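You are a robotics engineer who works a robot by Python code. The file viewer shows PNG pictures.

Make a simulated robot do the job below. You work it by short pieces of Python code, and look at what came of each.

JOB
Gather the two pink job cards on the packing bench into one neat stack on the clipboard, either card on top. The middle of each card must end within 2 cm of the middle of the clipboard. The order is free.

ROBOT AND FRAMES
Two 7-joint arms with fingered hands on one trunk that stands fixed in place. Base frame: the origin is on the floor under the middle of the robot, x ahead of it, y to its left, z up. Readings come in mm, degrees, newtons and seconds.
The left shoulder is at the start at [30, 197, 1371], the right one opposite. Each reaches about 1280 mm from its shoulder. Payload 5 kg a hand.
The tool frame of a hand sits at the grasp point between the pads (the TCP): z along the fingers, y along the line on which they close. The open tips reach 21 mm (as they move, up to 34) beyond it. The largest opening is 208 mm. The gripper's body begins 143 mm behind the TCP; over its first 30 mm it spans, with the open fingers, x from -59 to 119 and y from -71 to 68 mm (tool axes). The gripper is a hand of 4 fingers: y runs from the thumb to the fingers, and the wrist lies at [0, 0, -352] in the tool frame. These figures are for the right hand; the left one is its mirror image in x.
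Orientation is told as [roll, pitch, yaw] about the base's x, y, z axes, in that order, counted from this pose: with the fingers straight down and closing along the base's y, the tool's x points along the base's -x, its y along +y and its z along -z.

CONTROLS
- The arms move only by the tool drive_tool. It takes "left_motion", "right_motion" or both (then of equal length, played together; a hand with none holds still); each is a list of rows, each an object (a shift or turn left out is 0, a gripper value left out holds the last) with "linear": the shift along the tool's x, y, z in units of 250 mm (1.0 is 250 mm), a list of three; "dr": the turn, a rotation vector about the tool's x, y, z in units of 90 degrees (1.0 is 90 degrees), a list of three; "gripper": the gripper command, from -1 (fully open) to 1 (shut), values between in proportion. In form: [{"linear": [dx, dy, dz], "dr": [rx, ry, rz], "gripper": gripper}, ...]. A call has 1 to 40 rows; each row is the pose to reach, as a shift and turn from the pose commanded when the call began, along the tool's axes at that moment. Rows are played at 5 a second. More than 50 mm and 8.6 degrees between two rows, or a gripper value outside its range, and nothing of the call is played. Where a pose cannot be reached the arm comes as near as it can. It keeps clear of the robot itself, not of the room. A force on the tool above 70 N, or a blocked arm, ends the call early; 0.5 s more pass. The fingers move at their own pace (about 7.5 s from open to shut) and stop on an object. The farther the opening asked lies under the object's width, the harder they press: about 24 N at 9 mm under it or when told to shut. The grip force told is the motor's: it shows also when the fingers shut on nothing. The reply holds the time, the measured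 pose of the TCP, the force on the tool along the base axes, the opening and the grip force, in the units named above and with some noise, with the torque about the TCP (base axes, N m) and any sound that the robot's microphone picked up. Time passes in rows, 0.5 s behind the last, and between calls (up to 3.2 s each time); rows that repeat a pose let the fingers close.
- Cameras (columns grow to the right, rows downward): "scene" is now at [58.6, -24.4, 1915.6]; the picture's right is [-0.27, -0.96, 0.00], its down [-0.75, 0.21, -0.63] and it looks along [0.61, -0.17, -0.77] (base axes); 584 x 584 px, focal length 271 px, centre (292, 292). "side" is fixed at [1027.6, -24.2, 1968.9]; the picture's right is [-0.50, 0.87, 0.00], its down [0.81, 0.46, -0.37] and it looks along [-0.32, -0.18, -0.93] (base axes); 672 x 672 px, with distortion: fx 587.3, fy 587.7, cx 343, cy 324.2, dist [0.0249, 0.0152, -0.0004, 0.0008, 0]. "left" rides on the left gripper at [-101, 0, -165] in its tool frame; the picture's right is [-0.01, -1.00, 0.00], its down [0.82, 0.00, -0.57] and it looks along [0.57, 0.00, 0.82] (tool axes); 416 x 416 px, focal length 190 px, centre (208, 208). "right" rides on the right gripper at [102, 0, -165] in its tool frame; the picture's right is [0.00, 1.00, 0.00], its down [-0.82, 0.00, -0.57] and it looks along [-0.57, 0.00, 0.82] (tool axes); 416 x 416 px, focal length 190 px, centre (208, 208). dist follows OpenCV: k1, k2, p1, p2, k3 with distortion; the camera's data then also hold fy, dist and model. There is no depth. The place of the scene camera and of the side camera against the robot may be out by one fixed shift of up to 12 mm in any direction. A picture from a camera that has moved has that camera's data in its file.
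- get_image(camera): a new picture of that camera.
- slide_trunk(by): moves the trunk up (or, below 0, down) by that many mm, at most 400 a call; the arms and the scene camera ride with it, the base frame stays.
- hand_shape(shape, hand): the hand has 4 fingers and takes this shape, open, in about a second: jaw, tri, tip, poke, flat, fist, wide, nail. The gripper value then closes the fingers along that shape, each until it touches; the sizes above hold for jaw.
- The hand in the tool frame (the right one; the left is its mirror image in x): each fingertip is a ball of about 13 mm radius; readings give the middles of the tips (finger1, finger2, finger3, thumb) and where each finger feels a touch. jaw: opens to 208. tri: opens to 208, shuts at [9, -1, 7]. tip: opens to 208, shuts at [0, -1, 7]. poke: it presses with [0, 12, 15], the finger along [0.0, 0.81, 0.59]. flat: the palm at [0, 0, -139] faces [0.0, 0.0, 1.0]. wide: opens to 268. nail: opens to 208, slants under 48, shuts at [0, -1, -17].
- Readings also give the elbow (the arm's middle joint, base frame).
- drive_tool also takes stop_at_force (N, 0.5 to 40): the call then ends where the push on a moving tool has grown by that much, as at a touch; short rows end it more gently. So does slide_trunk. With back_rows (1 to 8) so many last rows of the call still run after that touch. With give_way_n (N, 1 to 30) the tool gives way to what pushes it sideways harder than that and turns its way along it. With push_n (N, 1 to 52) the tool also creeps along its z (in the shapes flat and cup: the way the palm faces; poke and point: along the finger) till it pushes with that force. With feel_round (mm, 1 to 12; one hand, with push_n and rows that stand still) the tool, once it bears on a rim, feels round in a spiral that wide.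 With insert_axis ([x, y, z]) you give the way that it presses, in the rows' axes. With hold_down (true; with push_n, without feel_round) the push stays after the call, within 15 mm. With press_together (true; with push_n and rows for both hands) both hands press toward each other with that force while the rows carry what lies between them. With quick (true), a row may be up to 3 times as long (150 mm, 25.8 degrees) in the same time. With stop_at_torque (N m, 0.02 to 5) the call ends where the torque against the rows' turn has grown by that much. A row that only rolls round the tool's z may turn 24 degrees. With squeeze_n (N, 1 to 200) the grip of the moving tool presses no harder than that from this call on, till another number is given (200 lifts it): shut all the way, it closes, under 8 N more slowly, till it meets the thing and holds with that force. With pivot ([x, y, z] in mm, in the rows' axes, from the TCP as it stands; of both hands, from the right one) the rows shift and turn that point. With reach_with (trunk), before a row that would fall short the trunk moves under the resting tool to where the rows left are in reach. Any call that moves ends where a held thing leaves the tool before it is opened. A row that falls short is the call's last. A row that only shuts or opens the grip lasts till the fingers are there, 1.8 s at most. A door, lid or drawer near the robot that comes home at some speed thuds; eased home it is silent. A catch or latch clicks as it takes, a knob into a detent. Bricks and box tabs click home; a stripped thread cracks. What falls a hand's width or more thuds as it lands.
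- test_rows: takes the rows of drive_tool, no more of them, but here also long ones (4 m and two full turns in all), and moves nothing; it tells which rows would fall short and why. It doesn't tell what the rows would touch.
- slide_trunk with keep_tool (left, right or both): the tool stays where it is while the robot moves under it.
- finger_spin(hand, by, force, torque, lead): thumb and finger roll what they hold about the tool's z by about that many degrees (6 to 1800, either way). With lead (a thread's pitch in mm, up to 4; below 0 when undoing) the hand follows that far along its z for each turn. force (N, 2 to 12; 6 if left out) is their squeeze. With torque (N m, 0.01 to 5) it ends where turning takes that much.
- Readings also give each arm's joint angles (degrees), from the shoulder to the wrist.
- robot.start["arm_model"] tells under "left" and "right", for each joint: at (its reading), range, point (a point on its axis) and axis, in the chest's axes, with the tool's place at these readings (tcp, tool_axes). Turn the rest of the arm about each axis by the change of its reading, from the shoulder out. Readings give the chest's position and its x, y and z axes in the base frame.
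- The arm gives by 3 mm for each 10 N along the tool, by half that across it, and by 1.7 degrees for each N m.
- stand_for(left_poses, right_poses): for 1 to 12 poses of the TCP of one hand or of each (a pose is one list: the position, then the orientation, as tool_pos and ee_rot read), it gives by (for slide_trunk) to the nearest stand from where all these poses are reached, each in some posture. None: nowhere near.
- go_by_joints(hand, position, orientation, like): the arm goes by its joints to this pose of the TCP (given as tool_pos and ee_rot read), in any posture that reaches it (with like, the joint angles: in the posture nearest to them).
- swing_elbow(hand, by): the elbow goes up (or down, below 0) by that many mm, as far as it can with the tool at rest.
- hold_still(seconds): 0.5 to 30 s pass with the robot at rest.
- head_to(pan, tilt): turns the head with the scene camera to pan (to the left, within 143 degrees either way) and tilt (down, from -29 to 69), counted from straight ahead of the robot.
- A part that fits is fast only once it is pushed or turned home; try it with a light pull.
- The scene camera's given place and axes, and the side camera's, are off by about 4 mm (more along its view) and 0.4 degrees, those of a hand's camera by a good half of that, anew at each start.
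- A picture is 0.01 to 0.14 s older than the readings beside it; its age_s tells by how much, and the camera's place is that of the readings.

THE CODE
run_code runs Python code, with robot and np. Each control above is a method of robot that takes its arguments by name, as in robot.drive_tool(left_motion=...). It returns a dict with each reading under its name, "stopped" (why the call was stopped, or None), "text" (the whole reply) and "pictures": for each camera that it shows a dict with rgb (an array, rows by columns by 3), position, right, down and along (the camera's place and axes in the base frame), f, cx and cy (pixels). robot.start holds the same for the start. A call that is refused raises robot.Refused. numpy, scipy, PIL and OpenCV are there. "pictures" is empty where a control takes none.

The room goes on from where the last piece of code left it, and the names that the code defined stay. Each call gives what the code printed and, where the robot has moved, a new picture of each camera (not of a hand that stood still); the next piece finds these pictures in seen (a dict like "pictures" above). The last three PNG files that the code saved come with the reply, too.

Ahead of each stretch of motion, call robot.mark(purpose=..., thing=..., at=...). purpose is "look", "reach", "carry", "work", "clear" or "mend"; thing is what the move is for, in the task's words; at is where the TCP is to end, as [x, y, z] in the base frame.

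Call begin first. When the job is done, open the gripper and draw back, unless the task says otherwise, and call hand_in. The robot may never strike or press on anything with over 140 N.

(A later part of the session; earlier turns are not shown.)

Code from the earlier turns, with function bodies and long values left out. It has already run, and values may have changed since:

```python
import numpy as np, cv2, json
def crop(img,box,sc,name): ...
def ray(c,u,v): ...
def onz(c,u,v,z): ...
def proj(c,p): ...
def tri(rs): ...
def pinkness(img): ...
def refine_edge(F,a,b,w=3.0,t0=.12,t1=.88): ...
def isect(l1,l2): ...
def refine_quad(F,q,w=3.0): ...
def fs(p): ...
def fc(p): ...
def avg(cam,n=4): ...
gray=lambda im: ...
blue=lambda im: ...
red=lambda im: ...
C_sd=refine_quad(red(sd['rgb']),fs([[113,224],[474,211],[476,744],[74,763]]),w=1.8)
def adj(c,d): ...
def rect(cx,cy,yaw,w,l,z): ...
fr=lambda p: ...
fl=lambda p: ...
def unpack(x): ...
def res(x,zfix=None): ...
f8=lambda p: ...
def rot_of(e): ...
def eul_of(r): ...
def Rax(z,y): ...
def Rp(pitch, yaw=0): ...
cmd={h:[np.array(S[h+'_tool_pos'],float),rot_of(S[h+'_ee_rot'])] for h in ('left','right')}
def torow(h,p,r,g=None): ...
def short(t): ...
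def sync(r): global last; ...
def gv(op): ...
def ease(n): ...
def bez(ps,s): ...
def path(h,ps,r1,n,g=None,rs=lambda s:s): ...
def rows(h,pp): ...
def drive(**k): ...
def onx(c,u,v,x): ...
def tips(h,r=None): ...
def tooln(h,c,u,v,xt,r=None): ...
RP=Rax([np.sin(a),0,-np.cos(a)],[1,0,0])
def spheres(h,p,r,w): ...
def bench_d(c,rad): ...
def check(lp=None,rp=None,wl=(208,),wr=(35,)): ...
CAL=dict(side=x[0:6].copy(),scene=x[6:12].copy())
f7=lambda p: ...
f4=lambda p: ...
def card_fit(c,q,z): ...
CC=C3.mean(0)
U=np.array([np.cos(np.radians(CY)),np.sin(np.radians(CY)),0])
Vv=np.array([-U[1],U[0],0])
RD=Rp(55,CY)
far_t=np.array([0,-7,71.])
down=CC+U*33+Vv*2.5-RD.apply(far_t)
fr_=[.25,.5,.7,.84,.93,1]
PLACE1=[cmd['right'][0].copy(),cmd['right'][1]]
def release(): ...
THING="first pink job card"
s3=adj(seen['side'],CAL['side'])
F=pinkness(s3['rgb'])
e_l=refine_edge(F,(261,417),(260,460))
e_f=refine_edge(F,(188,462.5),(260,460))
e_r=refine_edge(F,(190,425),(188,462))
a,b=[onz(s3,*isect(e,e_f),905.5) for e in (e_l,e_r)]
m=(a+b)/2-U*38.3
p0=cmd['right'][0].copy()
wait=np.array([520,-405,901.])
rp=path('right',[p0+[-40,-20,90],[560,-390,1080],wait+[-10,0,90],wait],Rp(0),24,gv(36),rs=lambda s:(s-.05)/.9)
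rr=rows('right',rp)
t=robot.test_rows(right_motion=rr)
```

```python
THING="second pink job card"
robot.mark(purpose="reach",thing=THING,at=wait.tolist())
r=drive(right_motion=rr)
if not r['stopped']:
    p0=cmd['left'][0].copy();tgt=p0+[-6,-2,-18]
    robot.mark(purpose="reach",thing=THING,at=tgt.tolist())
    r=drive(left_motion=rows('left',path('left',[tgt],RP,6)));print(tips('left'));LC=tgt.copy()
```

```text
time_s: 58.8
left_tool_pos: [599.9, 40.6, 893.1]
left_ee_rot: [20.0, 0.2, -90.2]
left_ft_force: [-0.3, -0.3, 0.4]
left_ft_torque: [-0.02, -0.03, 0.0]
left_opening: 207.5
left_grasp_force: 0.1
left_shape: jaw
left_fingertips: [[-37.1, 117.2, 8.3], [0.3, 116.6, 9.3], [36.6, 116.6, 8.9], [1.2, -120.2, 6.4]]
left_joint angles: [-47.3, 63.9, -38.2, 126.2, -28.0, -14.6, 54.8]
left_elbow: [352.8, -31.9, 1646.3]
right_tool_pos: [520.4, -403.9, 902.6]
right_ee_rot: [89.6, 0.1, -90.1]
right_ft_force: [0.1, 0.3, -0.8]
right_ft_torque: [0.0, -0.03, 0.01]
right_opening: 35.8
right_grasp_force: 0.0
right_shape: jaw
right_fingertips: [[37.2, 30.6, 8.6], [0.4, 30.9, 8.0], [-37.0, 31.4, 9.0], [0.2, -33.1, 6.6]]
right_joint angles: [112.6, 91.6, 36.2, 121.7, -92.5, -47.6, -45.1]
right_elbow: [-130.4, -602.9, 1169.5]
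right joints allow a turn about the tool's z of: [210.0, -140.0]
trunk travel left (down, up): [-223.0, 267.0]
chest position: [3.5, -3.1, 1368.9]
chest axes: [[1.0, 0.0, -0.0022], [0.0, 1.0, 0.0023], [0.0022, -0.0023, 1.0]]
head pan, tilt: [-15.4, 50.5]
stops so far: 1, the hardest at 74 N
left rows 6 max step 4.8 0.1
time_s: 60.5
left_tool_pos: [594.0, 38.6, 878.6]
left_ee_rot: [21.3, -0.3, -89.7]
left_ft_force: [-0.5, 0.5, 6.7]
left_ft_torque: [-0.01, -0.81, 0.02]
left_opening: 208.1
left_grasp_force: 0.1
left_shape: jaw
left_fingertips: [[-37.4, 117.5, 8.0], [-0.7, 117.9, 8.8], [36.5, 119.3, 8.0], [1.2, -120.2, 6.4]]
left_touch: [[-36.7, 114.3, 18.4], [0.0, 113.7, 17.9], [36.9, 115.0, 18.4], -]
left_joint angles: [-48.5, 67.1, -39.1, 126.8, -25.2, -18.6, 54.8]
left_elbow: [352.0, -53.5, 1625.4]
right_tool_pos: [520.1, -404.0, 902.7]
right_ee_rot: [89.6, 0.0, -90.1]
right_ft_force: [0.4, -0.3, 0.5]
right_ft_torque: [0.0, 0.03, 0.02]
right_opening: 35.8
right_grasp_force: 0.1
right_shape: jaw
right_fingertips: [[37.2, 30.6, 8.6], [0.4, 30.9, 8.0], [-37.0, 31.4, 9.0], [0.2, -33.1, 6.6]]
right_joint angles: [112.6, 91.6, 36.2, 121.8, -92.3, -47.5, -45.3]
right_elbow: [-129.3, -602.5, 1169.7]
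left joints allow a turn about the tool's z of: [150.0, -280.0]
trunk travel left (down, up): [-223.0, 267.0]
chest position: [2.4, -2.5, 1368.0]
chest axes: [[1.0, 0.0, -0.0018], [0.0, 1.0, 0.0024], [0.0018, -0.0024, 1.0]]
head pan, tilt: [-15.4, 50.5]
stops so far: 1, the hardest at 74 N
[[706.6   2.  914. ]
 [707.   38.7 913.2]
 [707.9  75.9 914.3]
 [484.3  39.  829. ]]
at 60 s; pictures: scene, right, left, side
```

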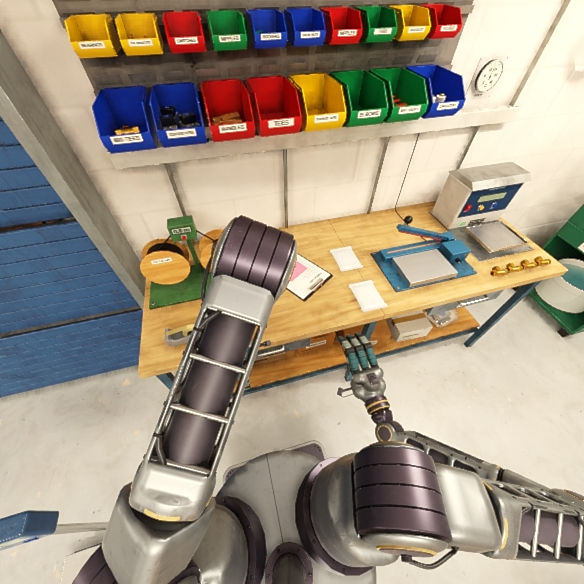

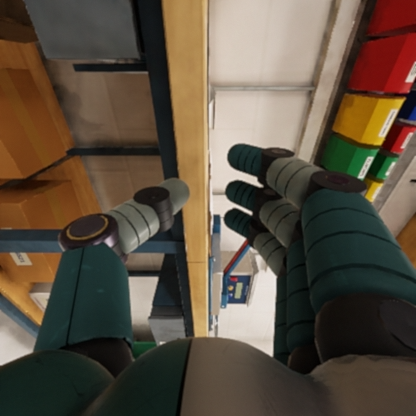

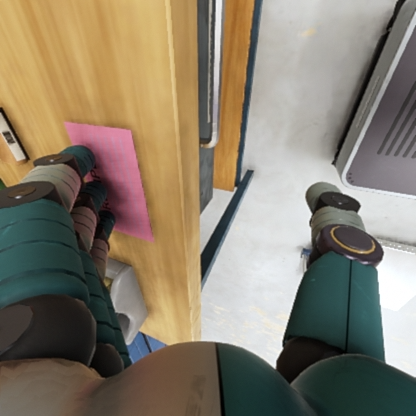

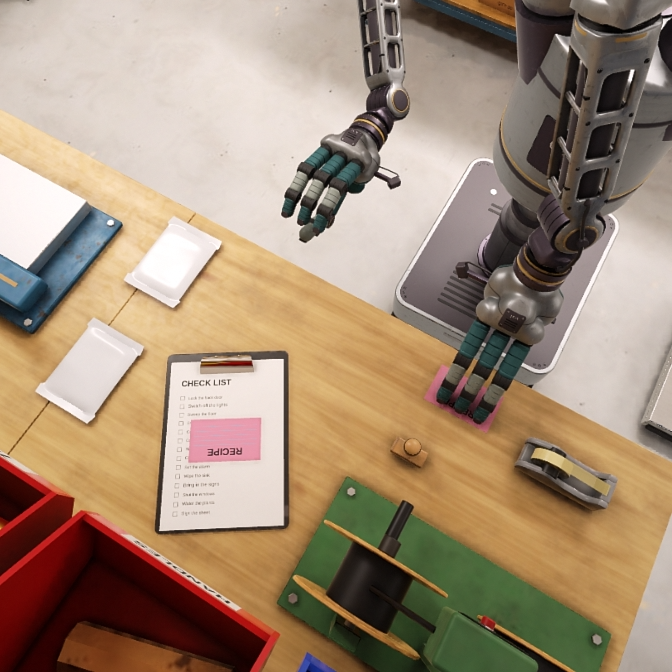

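```python
s3=adj(seen['side'],CAL['side'])
A1=card_fit(s3,[[191,420],[261,417],[260,460],[188,462.5]],905.5);print(A1[:3])
cmd['left']=[LC.copy(),RP];p0=LC.copy()
tgt=p0+[-74,-241,-2]
lp=path('left',[p0+[0,-60,-3],tgt+[45,30,0],tgt],RP,28)
check(lp);lr=rows('left',lp);t=robot.test_rows(left_motion=lr);print(t['text'])
if t['text'].startswith('every'):
    robot.mark(purpose="work",thing=THING,at=tgt.tolist())
    r=drive(left_motion=lr);print(tips('left'));LC=tgt.copy()
```

```text
(array([[ 974.2, -376.5,  905.5],
       [ 907.7, -268. ,  905.5],
       [ 972.2, -228.1,  905.5],
       [1039.3, -337.1,  905.5]]), array([ 973.4, -302.4,  905.5]), np.float64(31.55319293054009))
hands [265 264 262 258 253 246 237 227 215 202 187 172 156 140 125 110  96  84
  73  65  57  51  47  43  41  39  38  38] 
left-bench [-6 -7 -7 -7 -7 -7 -7 -8 -8 -8 -8 -8 -8 -9 -9 -9 -9 -9 -9 -8 -8 -8 -8 -8
 -8 -8 -8 -8] 
right-bench [70 70 70 70 70 70 70 70 70 70 70 70 70 70 70 70 70 70 70 70 70 70 70 70
 70 70 70 70]
left rows 28 max step 17.1 0
every row is in reach
left fingertips at the last pose, as now bent (base frame): [[634.0, -240.0, 906.0], [634.0, -203.0, 906.0], [634.0, -166.0, 906.0], [409.0, -204.0, 826.0]]
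time_s: 66.3
left_tool_pos: [523.8, -202.8, 877.7]
left_ee_rot: [21.9, -0.1, -89.4]
left_ft_force: [3.1, 2.2, 11.3]
left_ft_torque: [-0.11, -1.08, 0.2]
left_opening: 208.1
left_grasp_force: 0.0
left_shape: jaw
left_fingertips: [[-37.1, 116.7, 7.8], [0.0, 117.3, 8.6], [36.8, 116.9, 7.4], [0.5, -119.7, 5.4]]
left_touch: [[-37.2, 113.4, 19.4], [0.4, 112.9, 19.6], [37.1, 113.0, 18.9], -]
left_joint angles: [-70.2, 73.8, -30.5, 116.3, -8.1, -2.2, 64.3]
left_elbow: [208.2, -176.4, 1612.7]
right_tool_pos: [520.1, -403.9, 902.8]
right_ee_rot: [89.6, 0.0, -90.1]
right_ft_force: [0.5, -0.5, 0.3]
right_ft_torque: [-0.01, -0.05, 0.02]
right_opening: 35.8
right_grasp_force: 0.0
right_shape: jaw
right_fingertips: [[37.2, 30.6, 8.6], [0.4, 30.9, 8.0], [-37.0, 31.4, 9.0], [0.2, -33.1, 6.6]]
right_joint angles: [112.6, 91.6, 36.2, 121.8, -92.2, -47.5, -45.5]
right_elbow: [-131.7, -605.0, 1169.0]
left joints allow a turn about the tool's z of: [260.0, -210.0]
trunk travel left (down, up): [-223.0, 267.0]
chest position: [1.0, -4.0, 1368.3]
chest axes: [[1.0, 0.0, -0.0014], [0.0, 1.0, 0.0029], [0.0014, -0.0029, 1.0]]
head pan, tilt: [-15.4, 50.5]
stops so far: 1, the hardest at 74 N
[[ 635.4 -238.7  914.1]
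 [ 635.8 -201.6  913.5]
 [ 634.6 -164.8  914.4]
 [ 414.8 -203.5  828. ]]
at 66 s; pictures: scene, left, side
```

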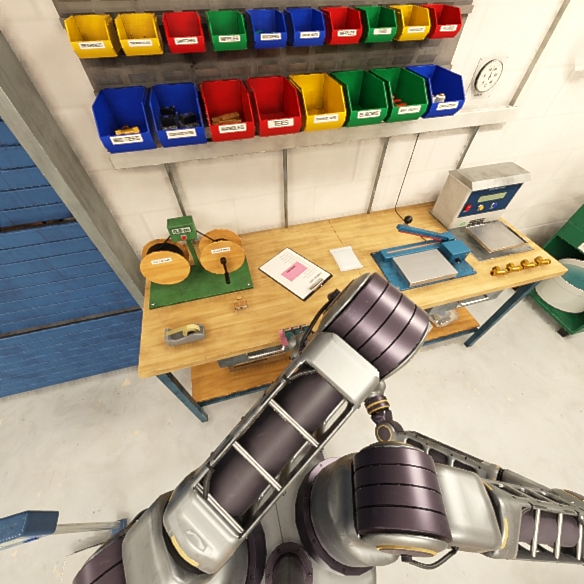

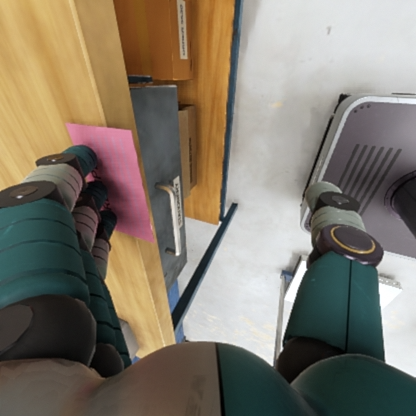

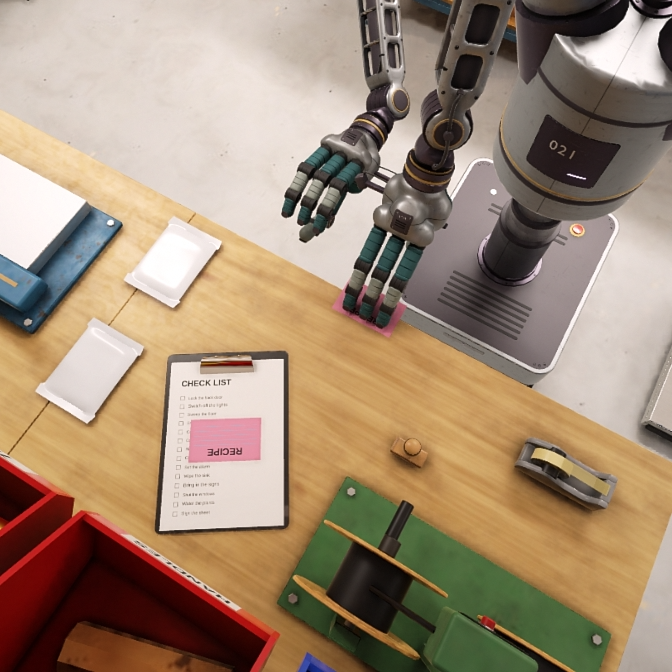

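```python
s3=adj(seen['side'],CAL['side']);crop(s3['rgb'],(300,240,440,370),7,'b.png')
F=pinkness(s3['rgb'])
e_l=refine_edge(F,(408,307),(390,339),w=2);e_f=refine_edge(F,(332,309),(390,339),w=1.5);e_r=refine_edge(F,(332,309),(341,294),w=1.5)
a,b=[onz(s3,*isect(e,e_f),900.5) for e in (e_l,e_r)];print(a,b,(a+b)/2-[38.5,0,0])
```

```text
[ 653.2 -137.7  900.5] [ 654.4 -266.2  900.5] [ 615.3 -201.9  900.5]
at 66 s; pictures: b.png
```

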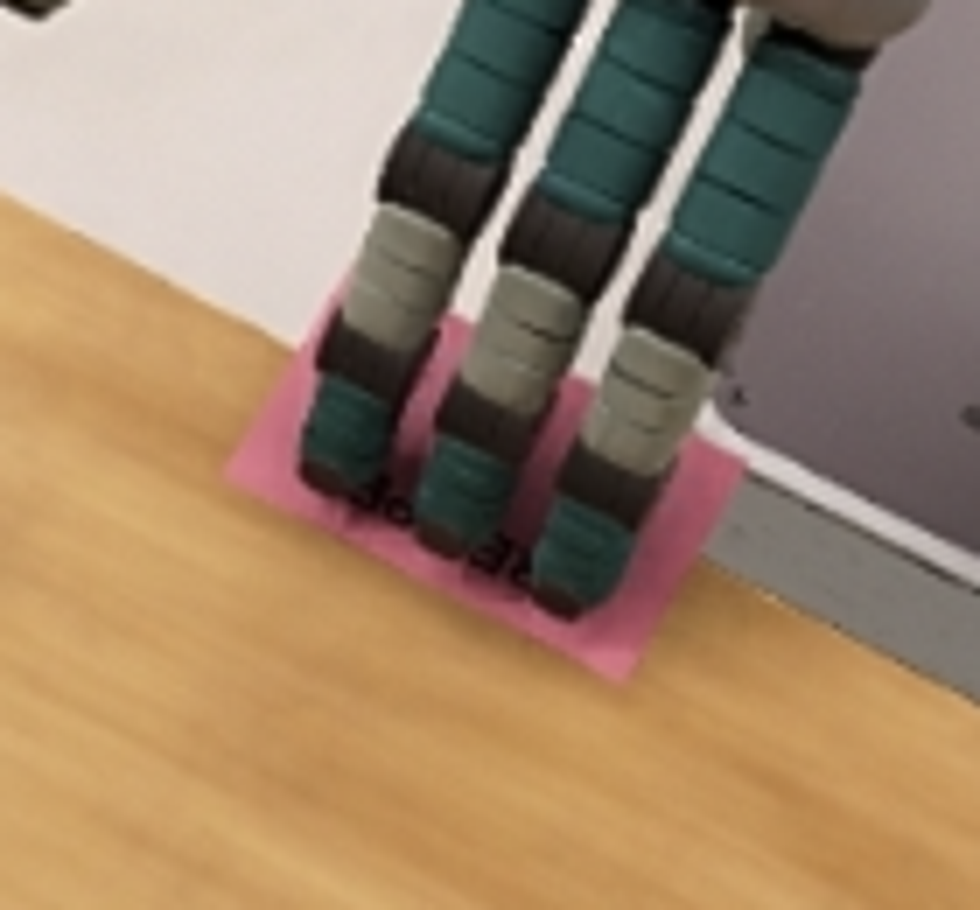

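```python
cmd['left']=[LC.copy(),RP];p0=LC.copy()
lp=[(p0+d,RP,None) for d in ([2.5,0,1.5],[6,0,5],[9.5,0,11],[12,0,21])]
a0=lp[-1][0];tgt=np.array([610,180,1080.])
for s in np.sin(np.pi/2*np.arange(1,17)/16): lp.append((bez([a0,a0+[8,5,60],tgt+[-20,-160,0],tgt],s),RP,None))
check(lp);lr=rows('left',lp)
t=robot.test_rows(left_motion=lr);print(t['text'])
if t['text'].startswith('every'):
    robot.mark(purpose="clear",thing=THING,at=tgt.tolist())
    r=drive(left_motion=lr);print(tips('left'))
```

```text
hands [ 39  43  48  56  75  95 124 162 202 244 286 325 360 392 418 439 455 466
 473 475] 
left-bench [ -7  -3   3  13  32  54  77 100 121 141 154 156 158 160 161 161 160 160
 159 159] 
right-bench [70 70 70 70 70 70 70 70 70 70 70 70 70 70 70 70 70 70 70 70]
left rows 20 max step 43.7 0
every row is in reach
left fingertips at the last pose, as now bent (base frame): [[721.0, 143.0, 1112.0], [721.0, 180.0, 1112.0], [721.0, 217.0, 1112.0], [499.0, 179.0, 1033.0]]
time_s: 70.7
left_tool_pos: [608.8, 180.4, 1080.1]
left_ee_rot: [19.9, -0.2, -90.0]
left_ft_force: [-0.2, 0.6, -0.5]
left_ft_torque: [-0.01, 0.03, -0.02]
left_opening: 207.2
left_grasp_force: 0.1
left_shape: jaw
left_fingertips: [[-37.1, 116.7, 7.8], [0.3, 115.7, 7.9], [37.0, 117.3, 9.0], [0.5, -119.7, 5.4]]
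left_joint angles: [-35.2, 28.6, -36.6, 131.4, -33.7, 6.8, 34.4]
left_elbow: [257.5, 212.8, 1793.2]
right_tool_pos: [520.3, -404.0, 902.7]
right_ee_rot: [89.6, 0.0, -90.1]
right_ft_force: [-0.9, -0.3, 0.4]
right_ft_torque: [0.0, -0.01, 0.01]
right_opening: 35.8
right_grasp_force: 0.1
right_shape: jaw
right_fingertips: [[37.2, 30.6, 8.6], [0.4, 30.9, 8.0], [-37.0, 31.4, 9.0], [0.2, -33.1, 6.6]]
right_joint angles: [112.6, 91.6, 36.2, 121.7, -92.4, -47.6, -45.0]
right_elbow: [-129.2, -603.0, 1170.7]
left joints allow a turn about the tool's z of: [250.0, -240.0]
trunk travel left (down, up): [-223.0, 267.0]
chest position: [2.8, -2.0, 1368.0]
chest axes: [[1.0, 0.0, -0.002], [0.0, 1.0, 0.0014], [0.002, -0.0014, 1.0]]
head pan, tilt: [-15.4, 50.5]
stops so far: 1, the hardest at 74 N
[[ 721.2  143.4 1112.6]
 [ 720.3  180.8 1112.1]
 [ 722.2  217.5 1111.4]
 [ 498.1  180.7 1034.3]]
at 71 s; pictures: scene, left, side
```

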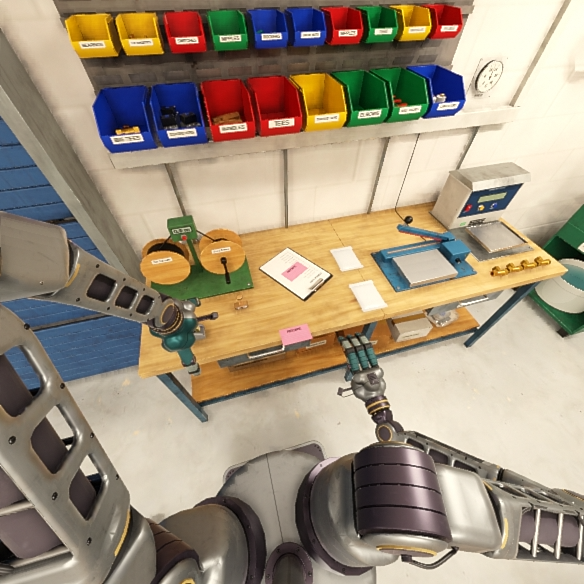

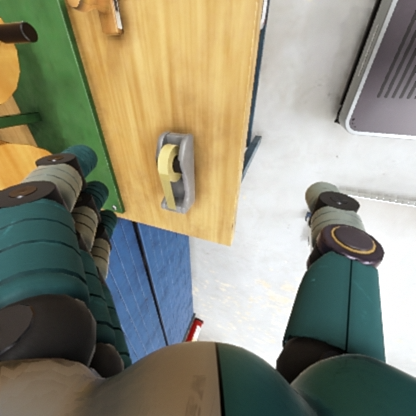

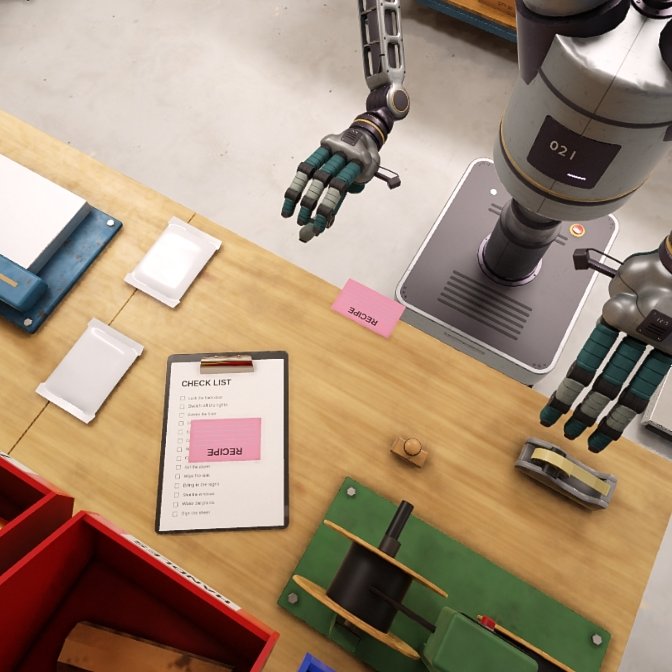

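```python
s3=adj(seen['side'],CAL['side'])
B1=card_fit(s3,[[349,277],[406.5,306],[389,338],[332,307]],900.5);print(B1[:3])
yw=B1[2];RG=Rp(0,yw)
grip=B1[1]+RG.apply([0,0,-33.3]);grip[2]=902.7;grip[0]=min(grip[0],584);print(grip)
rp=path('right',[[515,-290,902],grip+RG.apply([0,0,-75]),grip+RG.apply([0,0,-25]),grip],RG,18)
check(None,rp);rr=rows('right',rp);t=robot.test_rows(right_motion=rr);print(t['text'])
if t['text'].startswith('every') and abs(yw)<4 and abs(B1[1][0]-617)<4:
    robot.mark(purpose="reach",thing=THING,at=grip.tolist())
    r=drive(right_motion=rr);print(tips('right'))
```

```text
(array([[ 579.7, -267.6,  900.5],
       [ 578.3, -138.7,  900.5],
       [ 656.2, -139.8,  900.5],
       [ 656.1, -268.5,  900.5]]), array([ 617.6, -203.6,  900.5]), np.float64(0.2618693985722622))
[ 584.  -203.8  902.7]
hands [472 463 448 430 408 385 363 342 324 310 299 291 285 282 280 279 278 278] 
left-bench [160 160 160 160 160 160 160 160 160 160 160 160 160 160 160 160 160 160] 
right-bench [70 71 71 72 73 72 71 67 62 54 45 36 27 19 13  9  7  6]
right rows 18 max step 25.5 0.0
every row is in reach
right fingertips at the last pose, as now bent (base frame): [[590.0, -167.0, 934.0], [590.0, -204.0, 934.0], [591.0, -241.0, 934.0], [588.0, -204.0, 870.0]]
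time_s: 74.4
left_tool_pos: [608.9, 180.5, 1079.9]
left_ee_rot: [19.9, -0.1, -90.0]
left_ft_force: [0.1, 0.4, -0.7]
left_ft_torque: [-0.01, -0.01, 0.0]
left_opening: 207.2
left_grasp_force: 0.0
left_shape: jaw
left_fingertips: [[-37.1, 116.7, 7.8], [0.3, 115.7, 7.9], [37.0, 117.3, 9.0], [0.5, -119.7, 5.4]]
left_joint angles: [-35.7, 28.7, -36.9, 131.5, -33.7, 6.8, 34.6]
left_elbow: [254.8, 208.8, 1792.5]
right_tool_pos: [582.9, -204.5, 903.4]
right_ee_rot: [90.1, -0.1, -89.6]
right_ft_force: [-1.6, -0.8, 0.6]
right_ft_torque: [0.05, -0.04, 0.0]
right_opening: 35.8
right_grasp_force: 0.0
right_shape: jaw
right_fingertips: [[37.2, 30.6, 8.6], [0.4, 30.9, 8.0], [-37.0, 31.4, 9.0], [0.2, -33.1, 6.6]]
right_joint angles: [97.1, 107.2, 30.3, 124.5, -76.7, -59.4, -73.6]
right_elbow: [-3.0, -555.6, 1053.0]
right joints allow a turn about the tool's z of: [250.0, -120.0]
trunk travel left (down, up): [-223.0, 267.0]
chest position: [2.6, -1.9, 1367.7]
chest axes: [[1.0, 0.0001, -0.0024], [-0.0001, 1.0, 0.0009], [0.0024, -0.0009, 1.0]]
head pan, tilt: [-15.4, 50.5]
stops so far: 1, the hardest at 74 N
[[ 591.2 -167.2  933.9]
 [ 590.8 -204.   934.3]
 [ 592.1 -241.4  934.9]
 [ 589.6 -204.3  870.3]]
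at 74 s; pictures: scene, right, side
```

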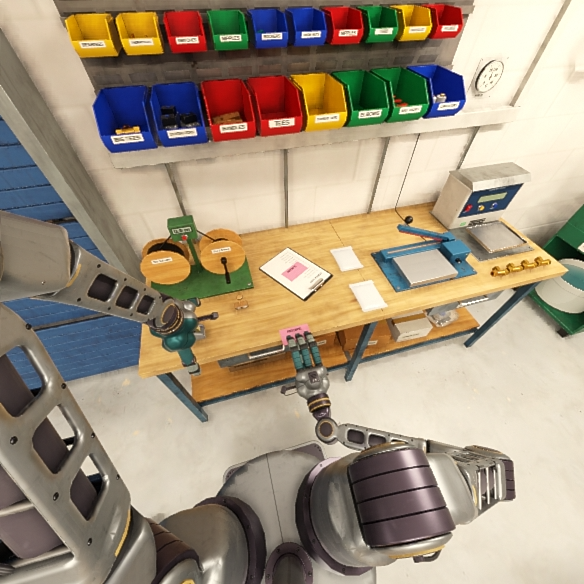

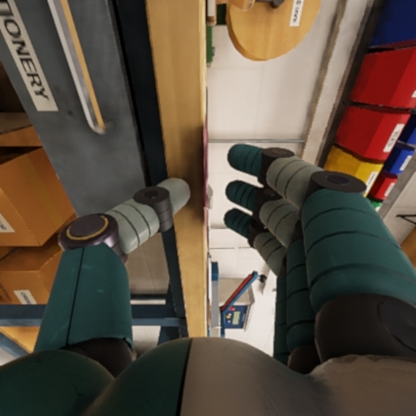

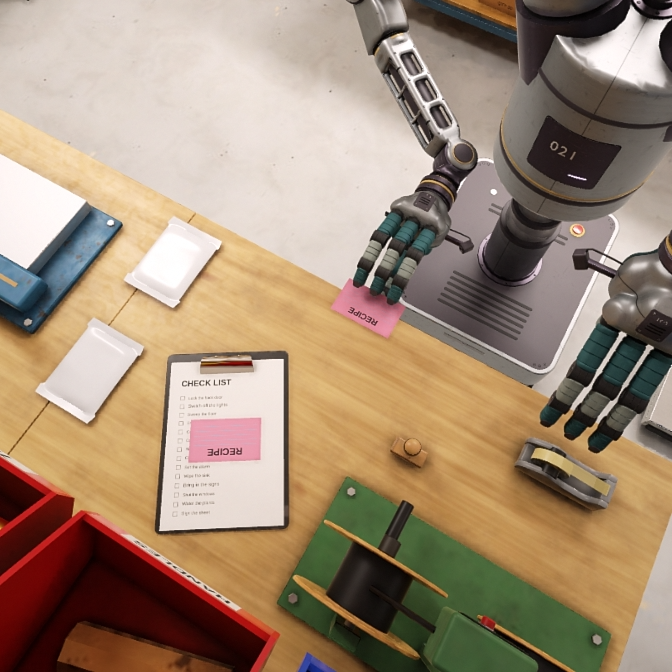

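```python
r=drive(right_motion=[{'gripper':1}]*2)
tc=r.get('right_touch');print(tc)
ok=tc is not None and sum(isinstance(t,(list,np.ndarray)) for t in tc)>=3 and not r['stopped']
if ok:
    p0=cmd['right'][0].copy();tgt=PLACE1[0]+[0,0,16]
    rp=path('right',[p0+[-25,-15,120],tgt+[-170,-20,110],tgt+[0,0,60],tgt],RD,26,rs=lambda s:(s-.06)/.86)
    check(None,rp,wr=(0,));rr=rows('right',rp);t=robot.test_rows(right_motion=rr);print(t['text'])
    if t['text'].startswith('every'):
        robot.mark(purpose="carry",thing=THING,at=PLACE1[0].tolist())
        r=drive(right_motion=rr)
```

```text
time_s: 76.4
left_tool_pos: [608.9, 180.5, 1079.9]
left_ee_rot: [19.9, -0.1, -90.0]
left_ft_force: [-0.9, -0.4, -0.1]
left_mean force: [-0.08, -0.13, 0.01]
left_ft_torque: [0.0, 0.01, -0.04]
left_opening: 207.2
left_grasp_force: 0.2
left_shape: jaw
left_fingertips: [[-37.1, 116.7, 7.8], [0.3, 115.7, 7.9], [37.0, 117.3, 9.0], [0.5, -119.7, 5.4]]
left_joint angles: [-35.7, 28.7, -36.9, 131.5, -33.7, 6.8, 34.6]
left_elbow: [254.8, 208.8, 1792.5]
right_tool_pos: [582.7, -204.4, 903.7]
right_ee_rot: [90.1, 0.0, -89.6]
right_ft_force: [-0.2, -0.6, -0.1]
right_mean force: [-0.02, -0.06, 0.07]
right_ft_torque: [0.01, -0.04, 0.0]
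right_opening: 1.2
right_grasp_force: 23.6
right_shape: jaw
right_fingertips: [[37.4, 10.0, 7.7], [-0.4, 10.4, 7.0], [-36.8, 10.4, 7.0], [0.2, -14.9, 4.7]]
right_touch: [[36.9, -0.2, 7.6], [0.4, 0.6, 7.0], [-36.8, 0.3, 6.8], [-0.7, -3.1, 4.3]]
right_joint angles: [97.1, 107.2, 30.2, 124.6, -76.7, -59.4, -73.6]
right_elbow: [-2.7, -553.4, 1050.3]
right joints allow a turn about the tool's z of: [250.0, -120.0]
trunk travel left (down, up): [-223.0, 267.0]
chest position: [2.6, -1.8, 1367.7]
chest axes: [[1.0, 0.0, -0.0024], [0.0, 1.0, 0.0008], [0.0024, -0.0008, 1.0]]
head pan, tilt: [-15.4, 50.5]
stops so far: 1, the hardest at 74 N
[[36.9, -0.2, 7.6], [0.4, 0.6, 7.0], [-36.8, 0.3, 6.8], [-0.7, -3.1, 4.3]]
hands [279 277 276 274 275 277 282 273 263 256 255 259 270 285 303 322 341 357
 371 378 382 383 383 383 383 383] 
left-bench [160 160 160 160 160 160 160 160 160 160 160 160 160 160 160 160 160 160
 160 160 160 160 160 160 160 160] 
right-bench [  8   8   9  13  20  30  39  46  50  54  67  81  93 102 108 111 107 100
  92  84  77  70  64  60  57  56]
right rows 26 max step 37.6 4.4
every row is in reach
right fingertips at the last pose, as now bent (base frame): [[956.0, -267.0, 983.0], [975.0, -299.0, 984.0], [994.0, -330.0, 984.0], [956.0, -310.0, 971.0]]
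time_s: 81.9
left_tool_pos: [609.1, 180.5, 1079.9]
left_ee_rot: [19.9, -0.1, -90.0]
left_ft_force: [-0.9, -0.2, 0.6]
left_ft_torque: [0.02, 0.0, 0.01]
left_opening: 207.2
left_grasp_force: 0.1
left_shape: jaw
left_fingertips: [[-37.1, 116.7, 7.8], [0.3, 115.7, 7.9], [37.0, 117.3, 9.0], [0.5, -119.7, 5.4]]
left_joint angles: [-36.1, 28.5, -37.3, 131.8, -33.9, 6.6, 34.8]
left_elbow: [253.6, 212.4, 1797.3]
right_tool_pos: [965.6, -305.4, 984.2]
right_ee_rot: [35.1, -0.1, -58.0]
right_ft_force: [1.0, 0.5, 0.0]
right_ft_torque: [0.0, 0.01, 0.02]
right_opening: 1.1
right_grasp_force: 24.3
right_shape: jaw
right_fingertips: [[37.4, 10.0, 7.7], [-0.4, 10.4, 7.0], [-36.8, 10.6, 8.1], [0.2, -14.9, 4.7]]
right_touch: [[36.7, -1.0, 6.8], [0.0, 0.0, 6.4], [-36.7, -0.5, 7.2], [0.6, -3.6, 6.3]]
right_joint angles: [16.2, 56.3, -1.7, 72.6, 24.1, 24.7, -73.8]
right_elbow: [435.0, -389.2, 1546.5]
right joints allow a turn about the tool's z of: [270.0, -150.0]
trunk travel left (down, up): [-223.0, 267.0]
chest position: [6.1, -0.7, 1368.2]
chest axes: [[1.0, 0.0, -0.0044], [0.0, 1.0, 0.0009], [0.0044, -0.0009, 1.0]]
head pan, tilt: [-15.4, 50.5]
stops so far: 1, the hardest at 74 N
at 82 s; pictures: scene, right, side
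```

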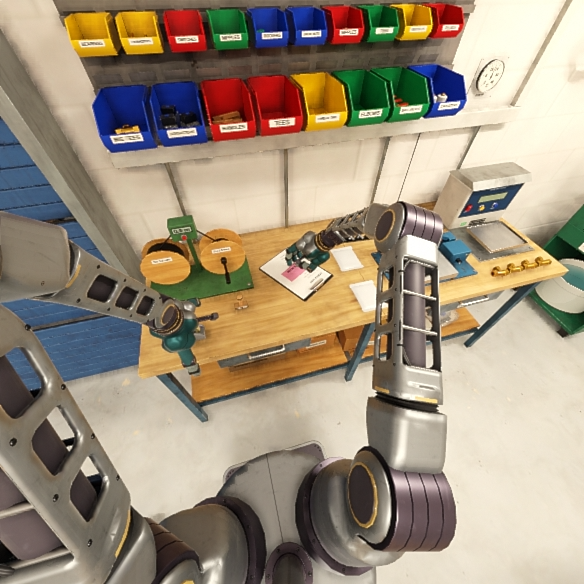

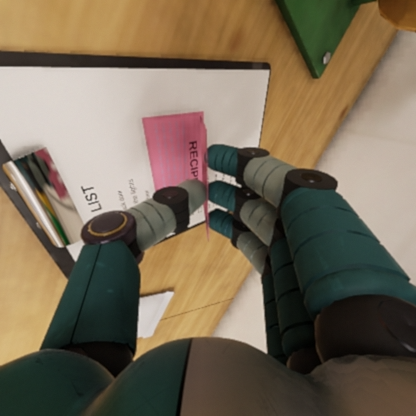

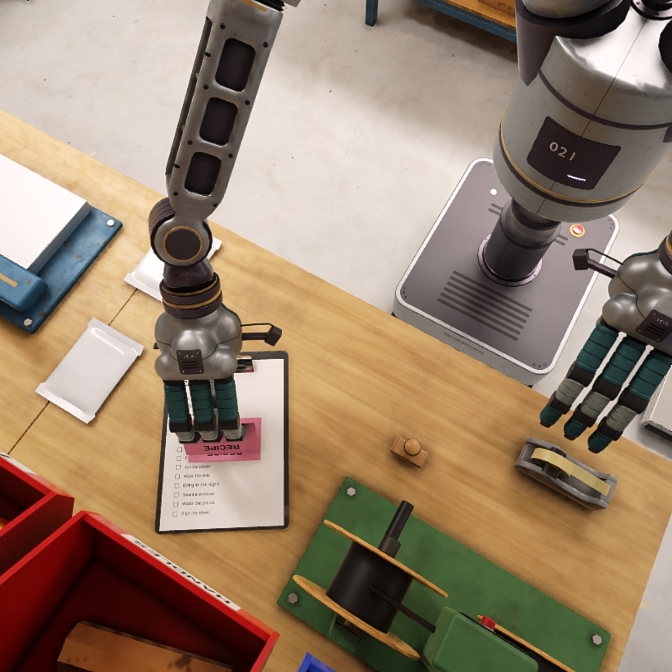

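```python
rc=seen['right'];s3=adj(seen['side'],CAL['side'])
crop(rc['rgb'],(150,90,280,260),7,'a.png');crop(s3['rgb'],(150,390,290,490),8,'b.png')
pm,rm=cmd['right']
for n,ct in dict(farL=(64,-7,71),farR=(-64,-7,71),nearL=(64,-1,-5),nearR=(-64,-1,-5)).items():
    w=pm+rm.apply(ct);print(n,w,(proj(rc,w)-[150,90])*7,(proj(s3,w)-[150,390])*8)
```

```text
farL [ 961.5 -232.6  922. ] [376.4 181.6] [882.1 495. ]
farR [1029.3 -341.2  922.2] [386.6 829.1] [298.4 519.6]
nearL [ 928.5 -253.1  987.6] [415.5 295.9] [843.1 258.6]
nearR [ 996.4 -361.6  987.8] [ 415.9 1085.3] [231.6 283.7]
at 82 s; pictures: a.png, b.png
```

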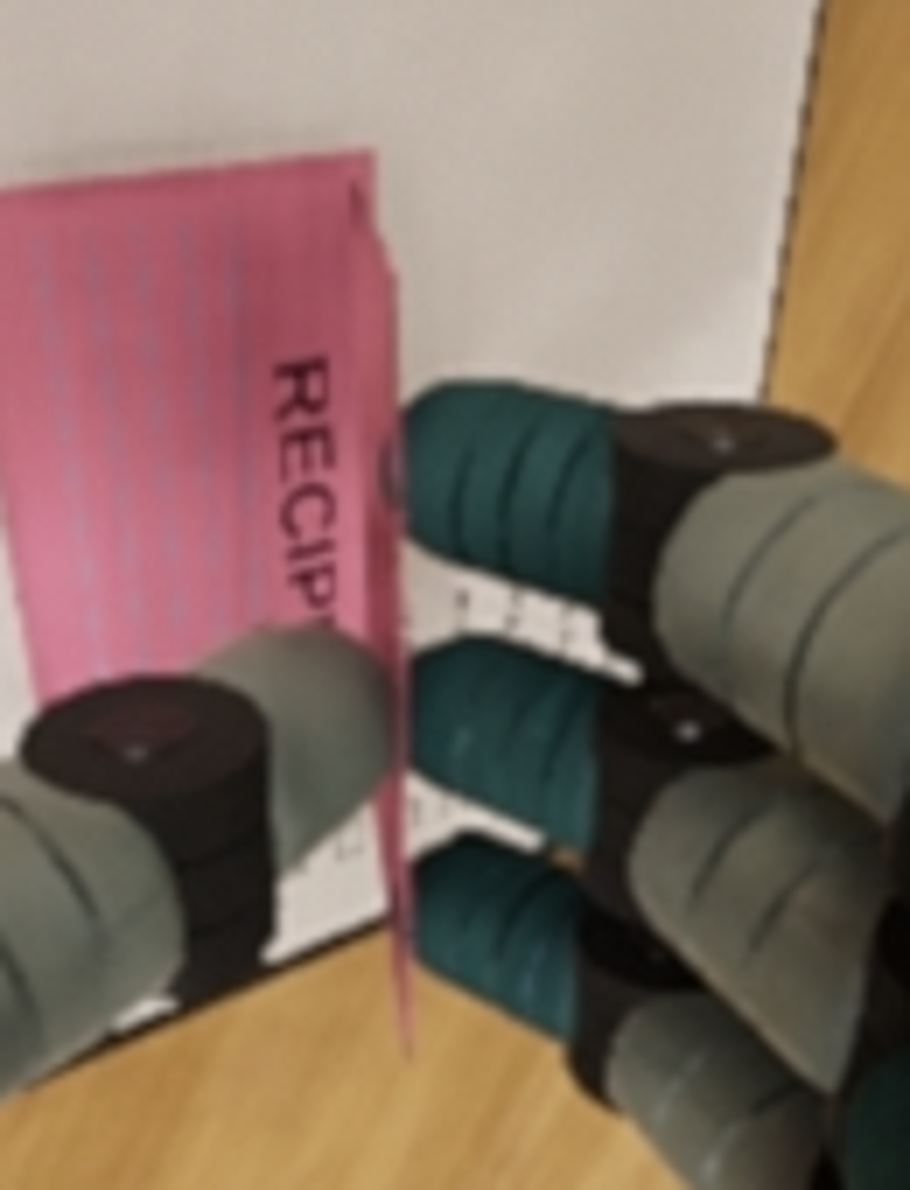

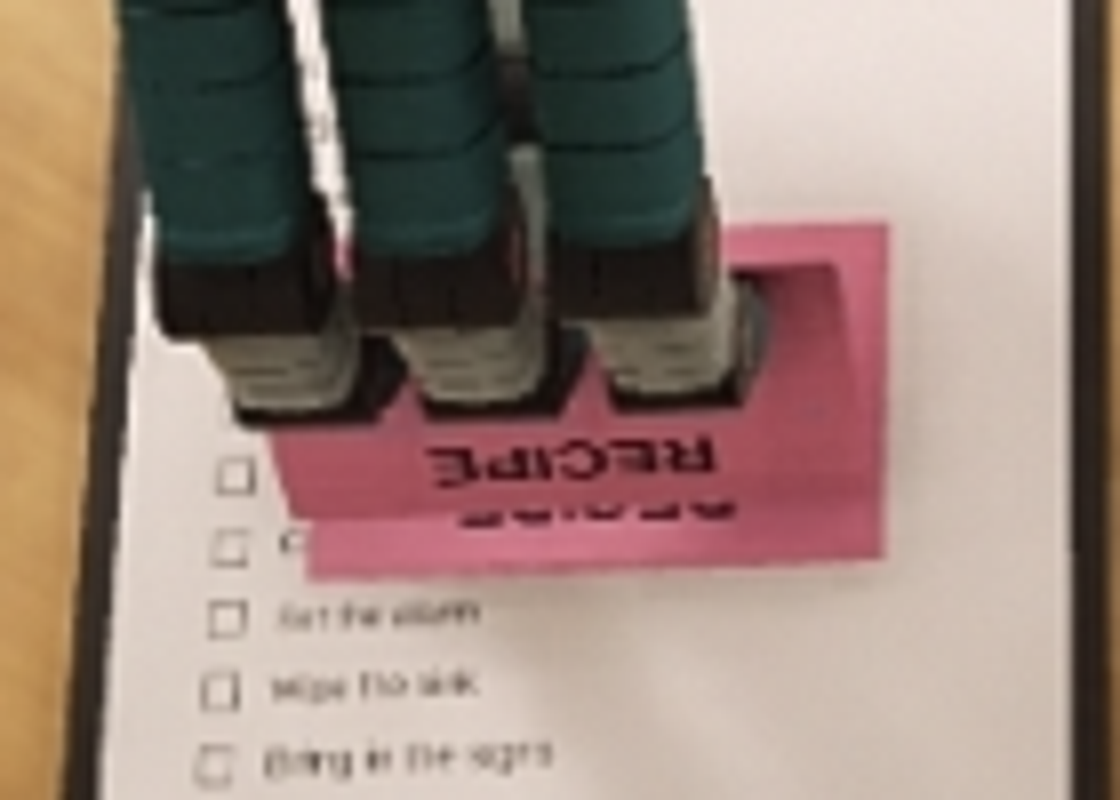

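```python
p0=cmd['right'][0].copy()
down=PLACE1[0]-U*.7-Vv*1;down[2]=968.6
r=drive(right_motion=rows('right',[(p0+(down-p0)*s,Rp(55,A1[2]),None) for s in fr_]),stop_at_force=3)
if abs(r['right_tool_pos'][2]-969.5)<2.5 and r['right_ft_force'][2]<8:
    r=release()
```

```text
right rows 6 max step 3.9 0.5
time_s: 83.8
left_tool_pos: [609.0, 180.6, 1079.9]
left_ee_rot: [19.9, -0.1, -90.0]
left_ft_force: [0.8, -0.1, -0.5]
left_ft_torque: [0.0, 0.03, 0.01]
left_opening: 207.2
left_grasp_force: 0.1
left_shape: jaw
left_fingertips: [[-37.1, 116.7, 7.8], [0.3, 115.7, 7.9], [37.0, 117.3, 9.0], [0.5, -119.7, 5.4]]
left_joint angles: [-36.1, 28.5, -37.3, 131.8, -33.9, 6.6, 34.8]
left_elbow: [253.6, 212.4, 1797.3]
right_tool_pos: [965.1, -306.6, 971.0]
right_ee_rot: [35.1, 0.1, -58.4]
right_ft_force: [0.0, 0.3, 1.7]
right_ft_torque: [0.05, 0.02, 0.02]
right_opening: 1.2
right_grasp_force: 24.1
right_shape: jaw
right_fingertips: [[37.3, 9.2, 8.1], [-0.4, 10.4, 7.0], [-36.8, 10.6, 8.1], [0.2, -14.9, 4.7]]
right_touch: [[37.0, -0.9, 7.2], [0.4, -0.4, 6.9], [-36.9, -0.2, 7.2], [0.2, -2.9, 5.3]]
right_joint angles: [16.9, 57.3, -1.1, 72.3, 24.2, 23.9, -74.0]
right_elbow: [436.9, -388.6, 1533.5]
right joints allow a turn about the tool's z of: [270.0, -150.0]
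trunk travel left (down, up): [-223.0, 267.0]
chest position: [5.8, -0.7, 1368.2]
chest axes: [[1.0, 0.0, -0.0042], [0.0, 1.0, 0.0008], [0.0042, -0.0008, 1.0]]
head pan, tilt: [-15.4, 50.5]
stops so far: 1, the hardest at 74 N
stopped in row 6 (right hand): the force on the tool changed by as much as was asked; the commanded pose now lies on the row's line, as far along as the tool got
hands [384 384 384 386 387 388 390 391 392 394 396 399] 
left-bench [160 160 160 160 160 160 160 160 160 160 160 160] 
right-bench [39 39 39 38 37 36 35 34 33 33 33 33]
right rows 12 max step 7.0 0
time_s: 87.4
left_tool_pos: [608.8, 180.4, 1080.1]
left_ee_rot: [19.9, -0.1, -90.0]
left_ft_force: [-0.6, 0.3, -1.2]
left_ft_torque: [0.0, 0.01, -0.05]
left_opening: 207.2
left_grasp_force: 0.1
left_shape: jaw
left_fingertips: [[-37.1, 116.7, 7.8], [0.3, 115.7, 7.9], [37.0, 117.3, 9.0], [0.5, -119.7, 5.4]]
left_joint angles: [-36.0, 28.5, -37.2, 131.8, -33.9, 6.6, 34.8]
left_elbow: [253.6, 212.4, 1797.3]
right_tool_pos: [926.0, -330.6, 963.7]
right_ee_rot: [35.2, -0.1, -58.4]
right_ft_force: [0.2, 0.0, -0.9]
right_ft_torque: [0.02, 0.01, 0.0]
right_opening: 13.3
right_grasp_force: 0.0
right_shape: jaw
right_fingertips: [[37.1, 18.3, 7.9], [0.1, 19.0, 7.8], [-36.7, 18.2, 7.8], [0.2, -22.4, 6.2]]
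right_joint angles: [21.6, 54.1, 2.4, 79.2, 24.2, 20.4, -78.4]
right_elbow: [415.3, -419.2, 1552.2]
right joints allow a turn about the tool's z of: [280.0, -150.0]
trunk travel left (down, up): [-223.0, 267.0]
chest position: [5.6, -1.0, 1368.2]
chest axes: [[1.0, 0.0002, -0.004], [-0.0002, 1.0, 0.0011], [0.004, -0.0011, 1.0]]
head pan, tilt: [-15.4, 50.5]
stops so far: 1, the hardest at 74 N
at 87 s; pictures: scene, right, side
```

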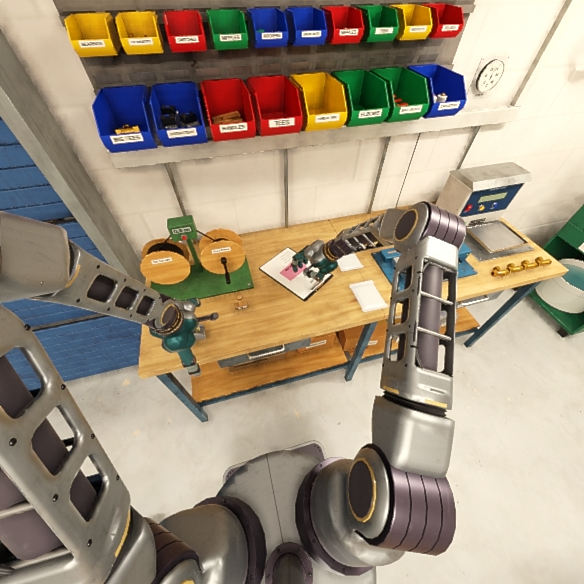

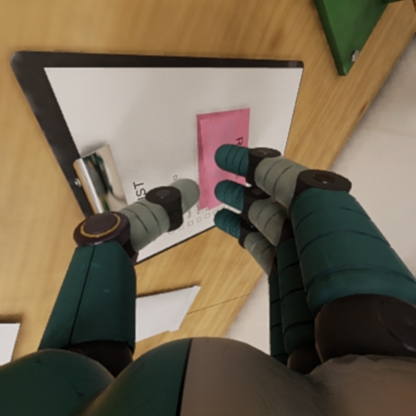

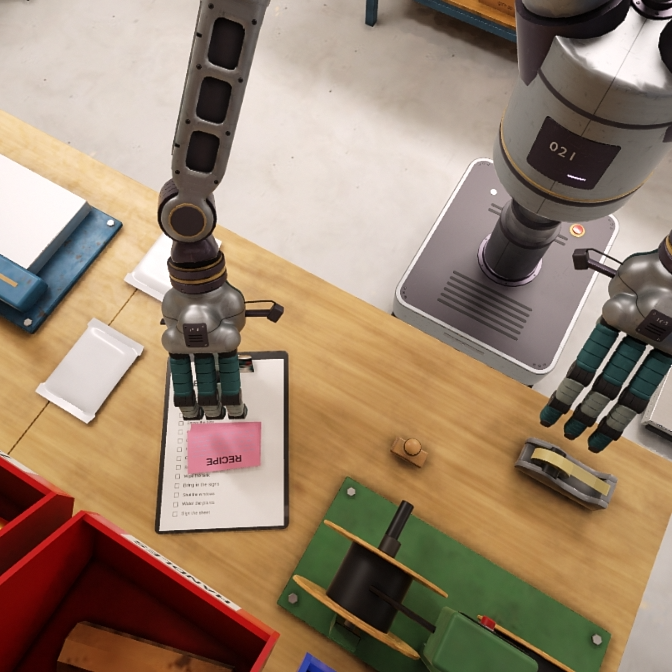

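```python
rc=avg('right',4);s3=adj(avg('side',4),CAL['side'])
crop(rc['rgb'],(170,90,280,230),8,'a.png');crop(s3['rgb'],(170,400,280,490),10,'b.png')
def uv(p): return np.array([(p-CC)@U,(p-CC)@Vv])
T=card_fit(s3,[[189,423],[261,421],[261,467],[188,473]],906.5);print([uv(p) for p in T[0]],T[2])
Cq=refine_quad(red(s3['rgb']),C_sd,w=1.8);print(np.array([onz(s3,*p,903) for p in Cq]))
```

```text
[array([-30.7, -69.2]), array([-24.3,  64.8]), array([53.9, 64.4]), array([ 64.1, -63.6])] 32.68142015612653
[[ 892.3 -488.9  903. ]
 [ 771.8 -292.9  903. ]
 [1045.7 -123.   903. ]
 [1166.1 -318.2  903. ]]
at 87 s; pictures: a.png, b.png
```

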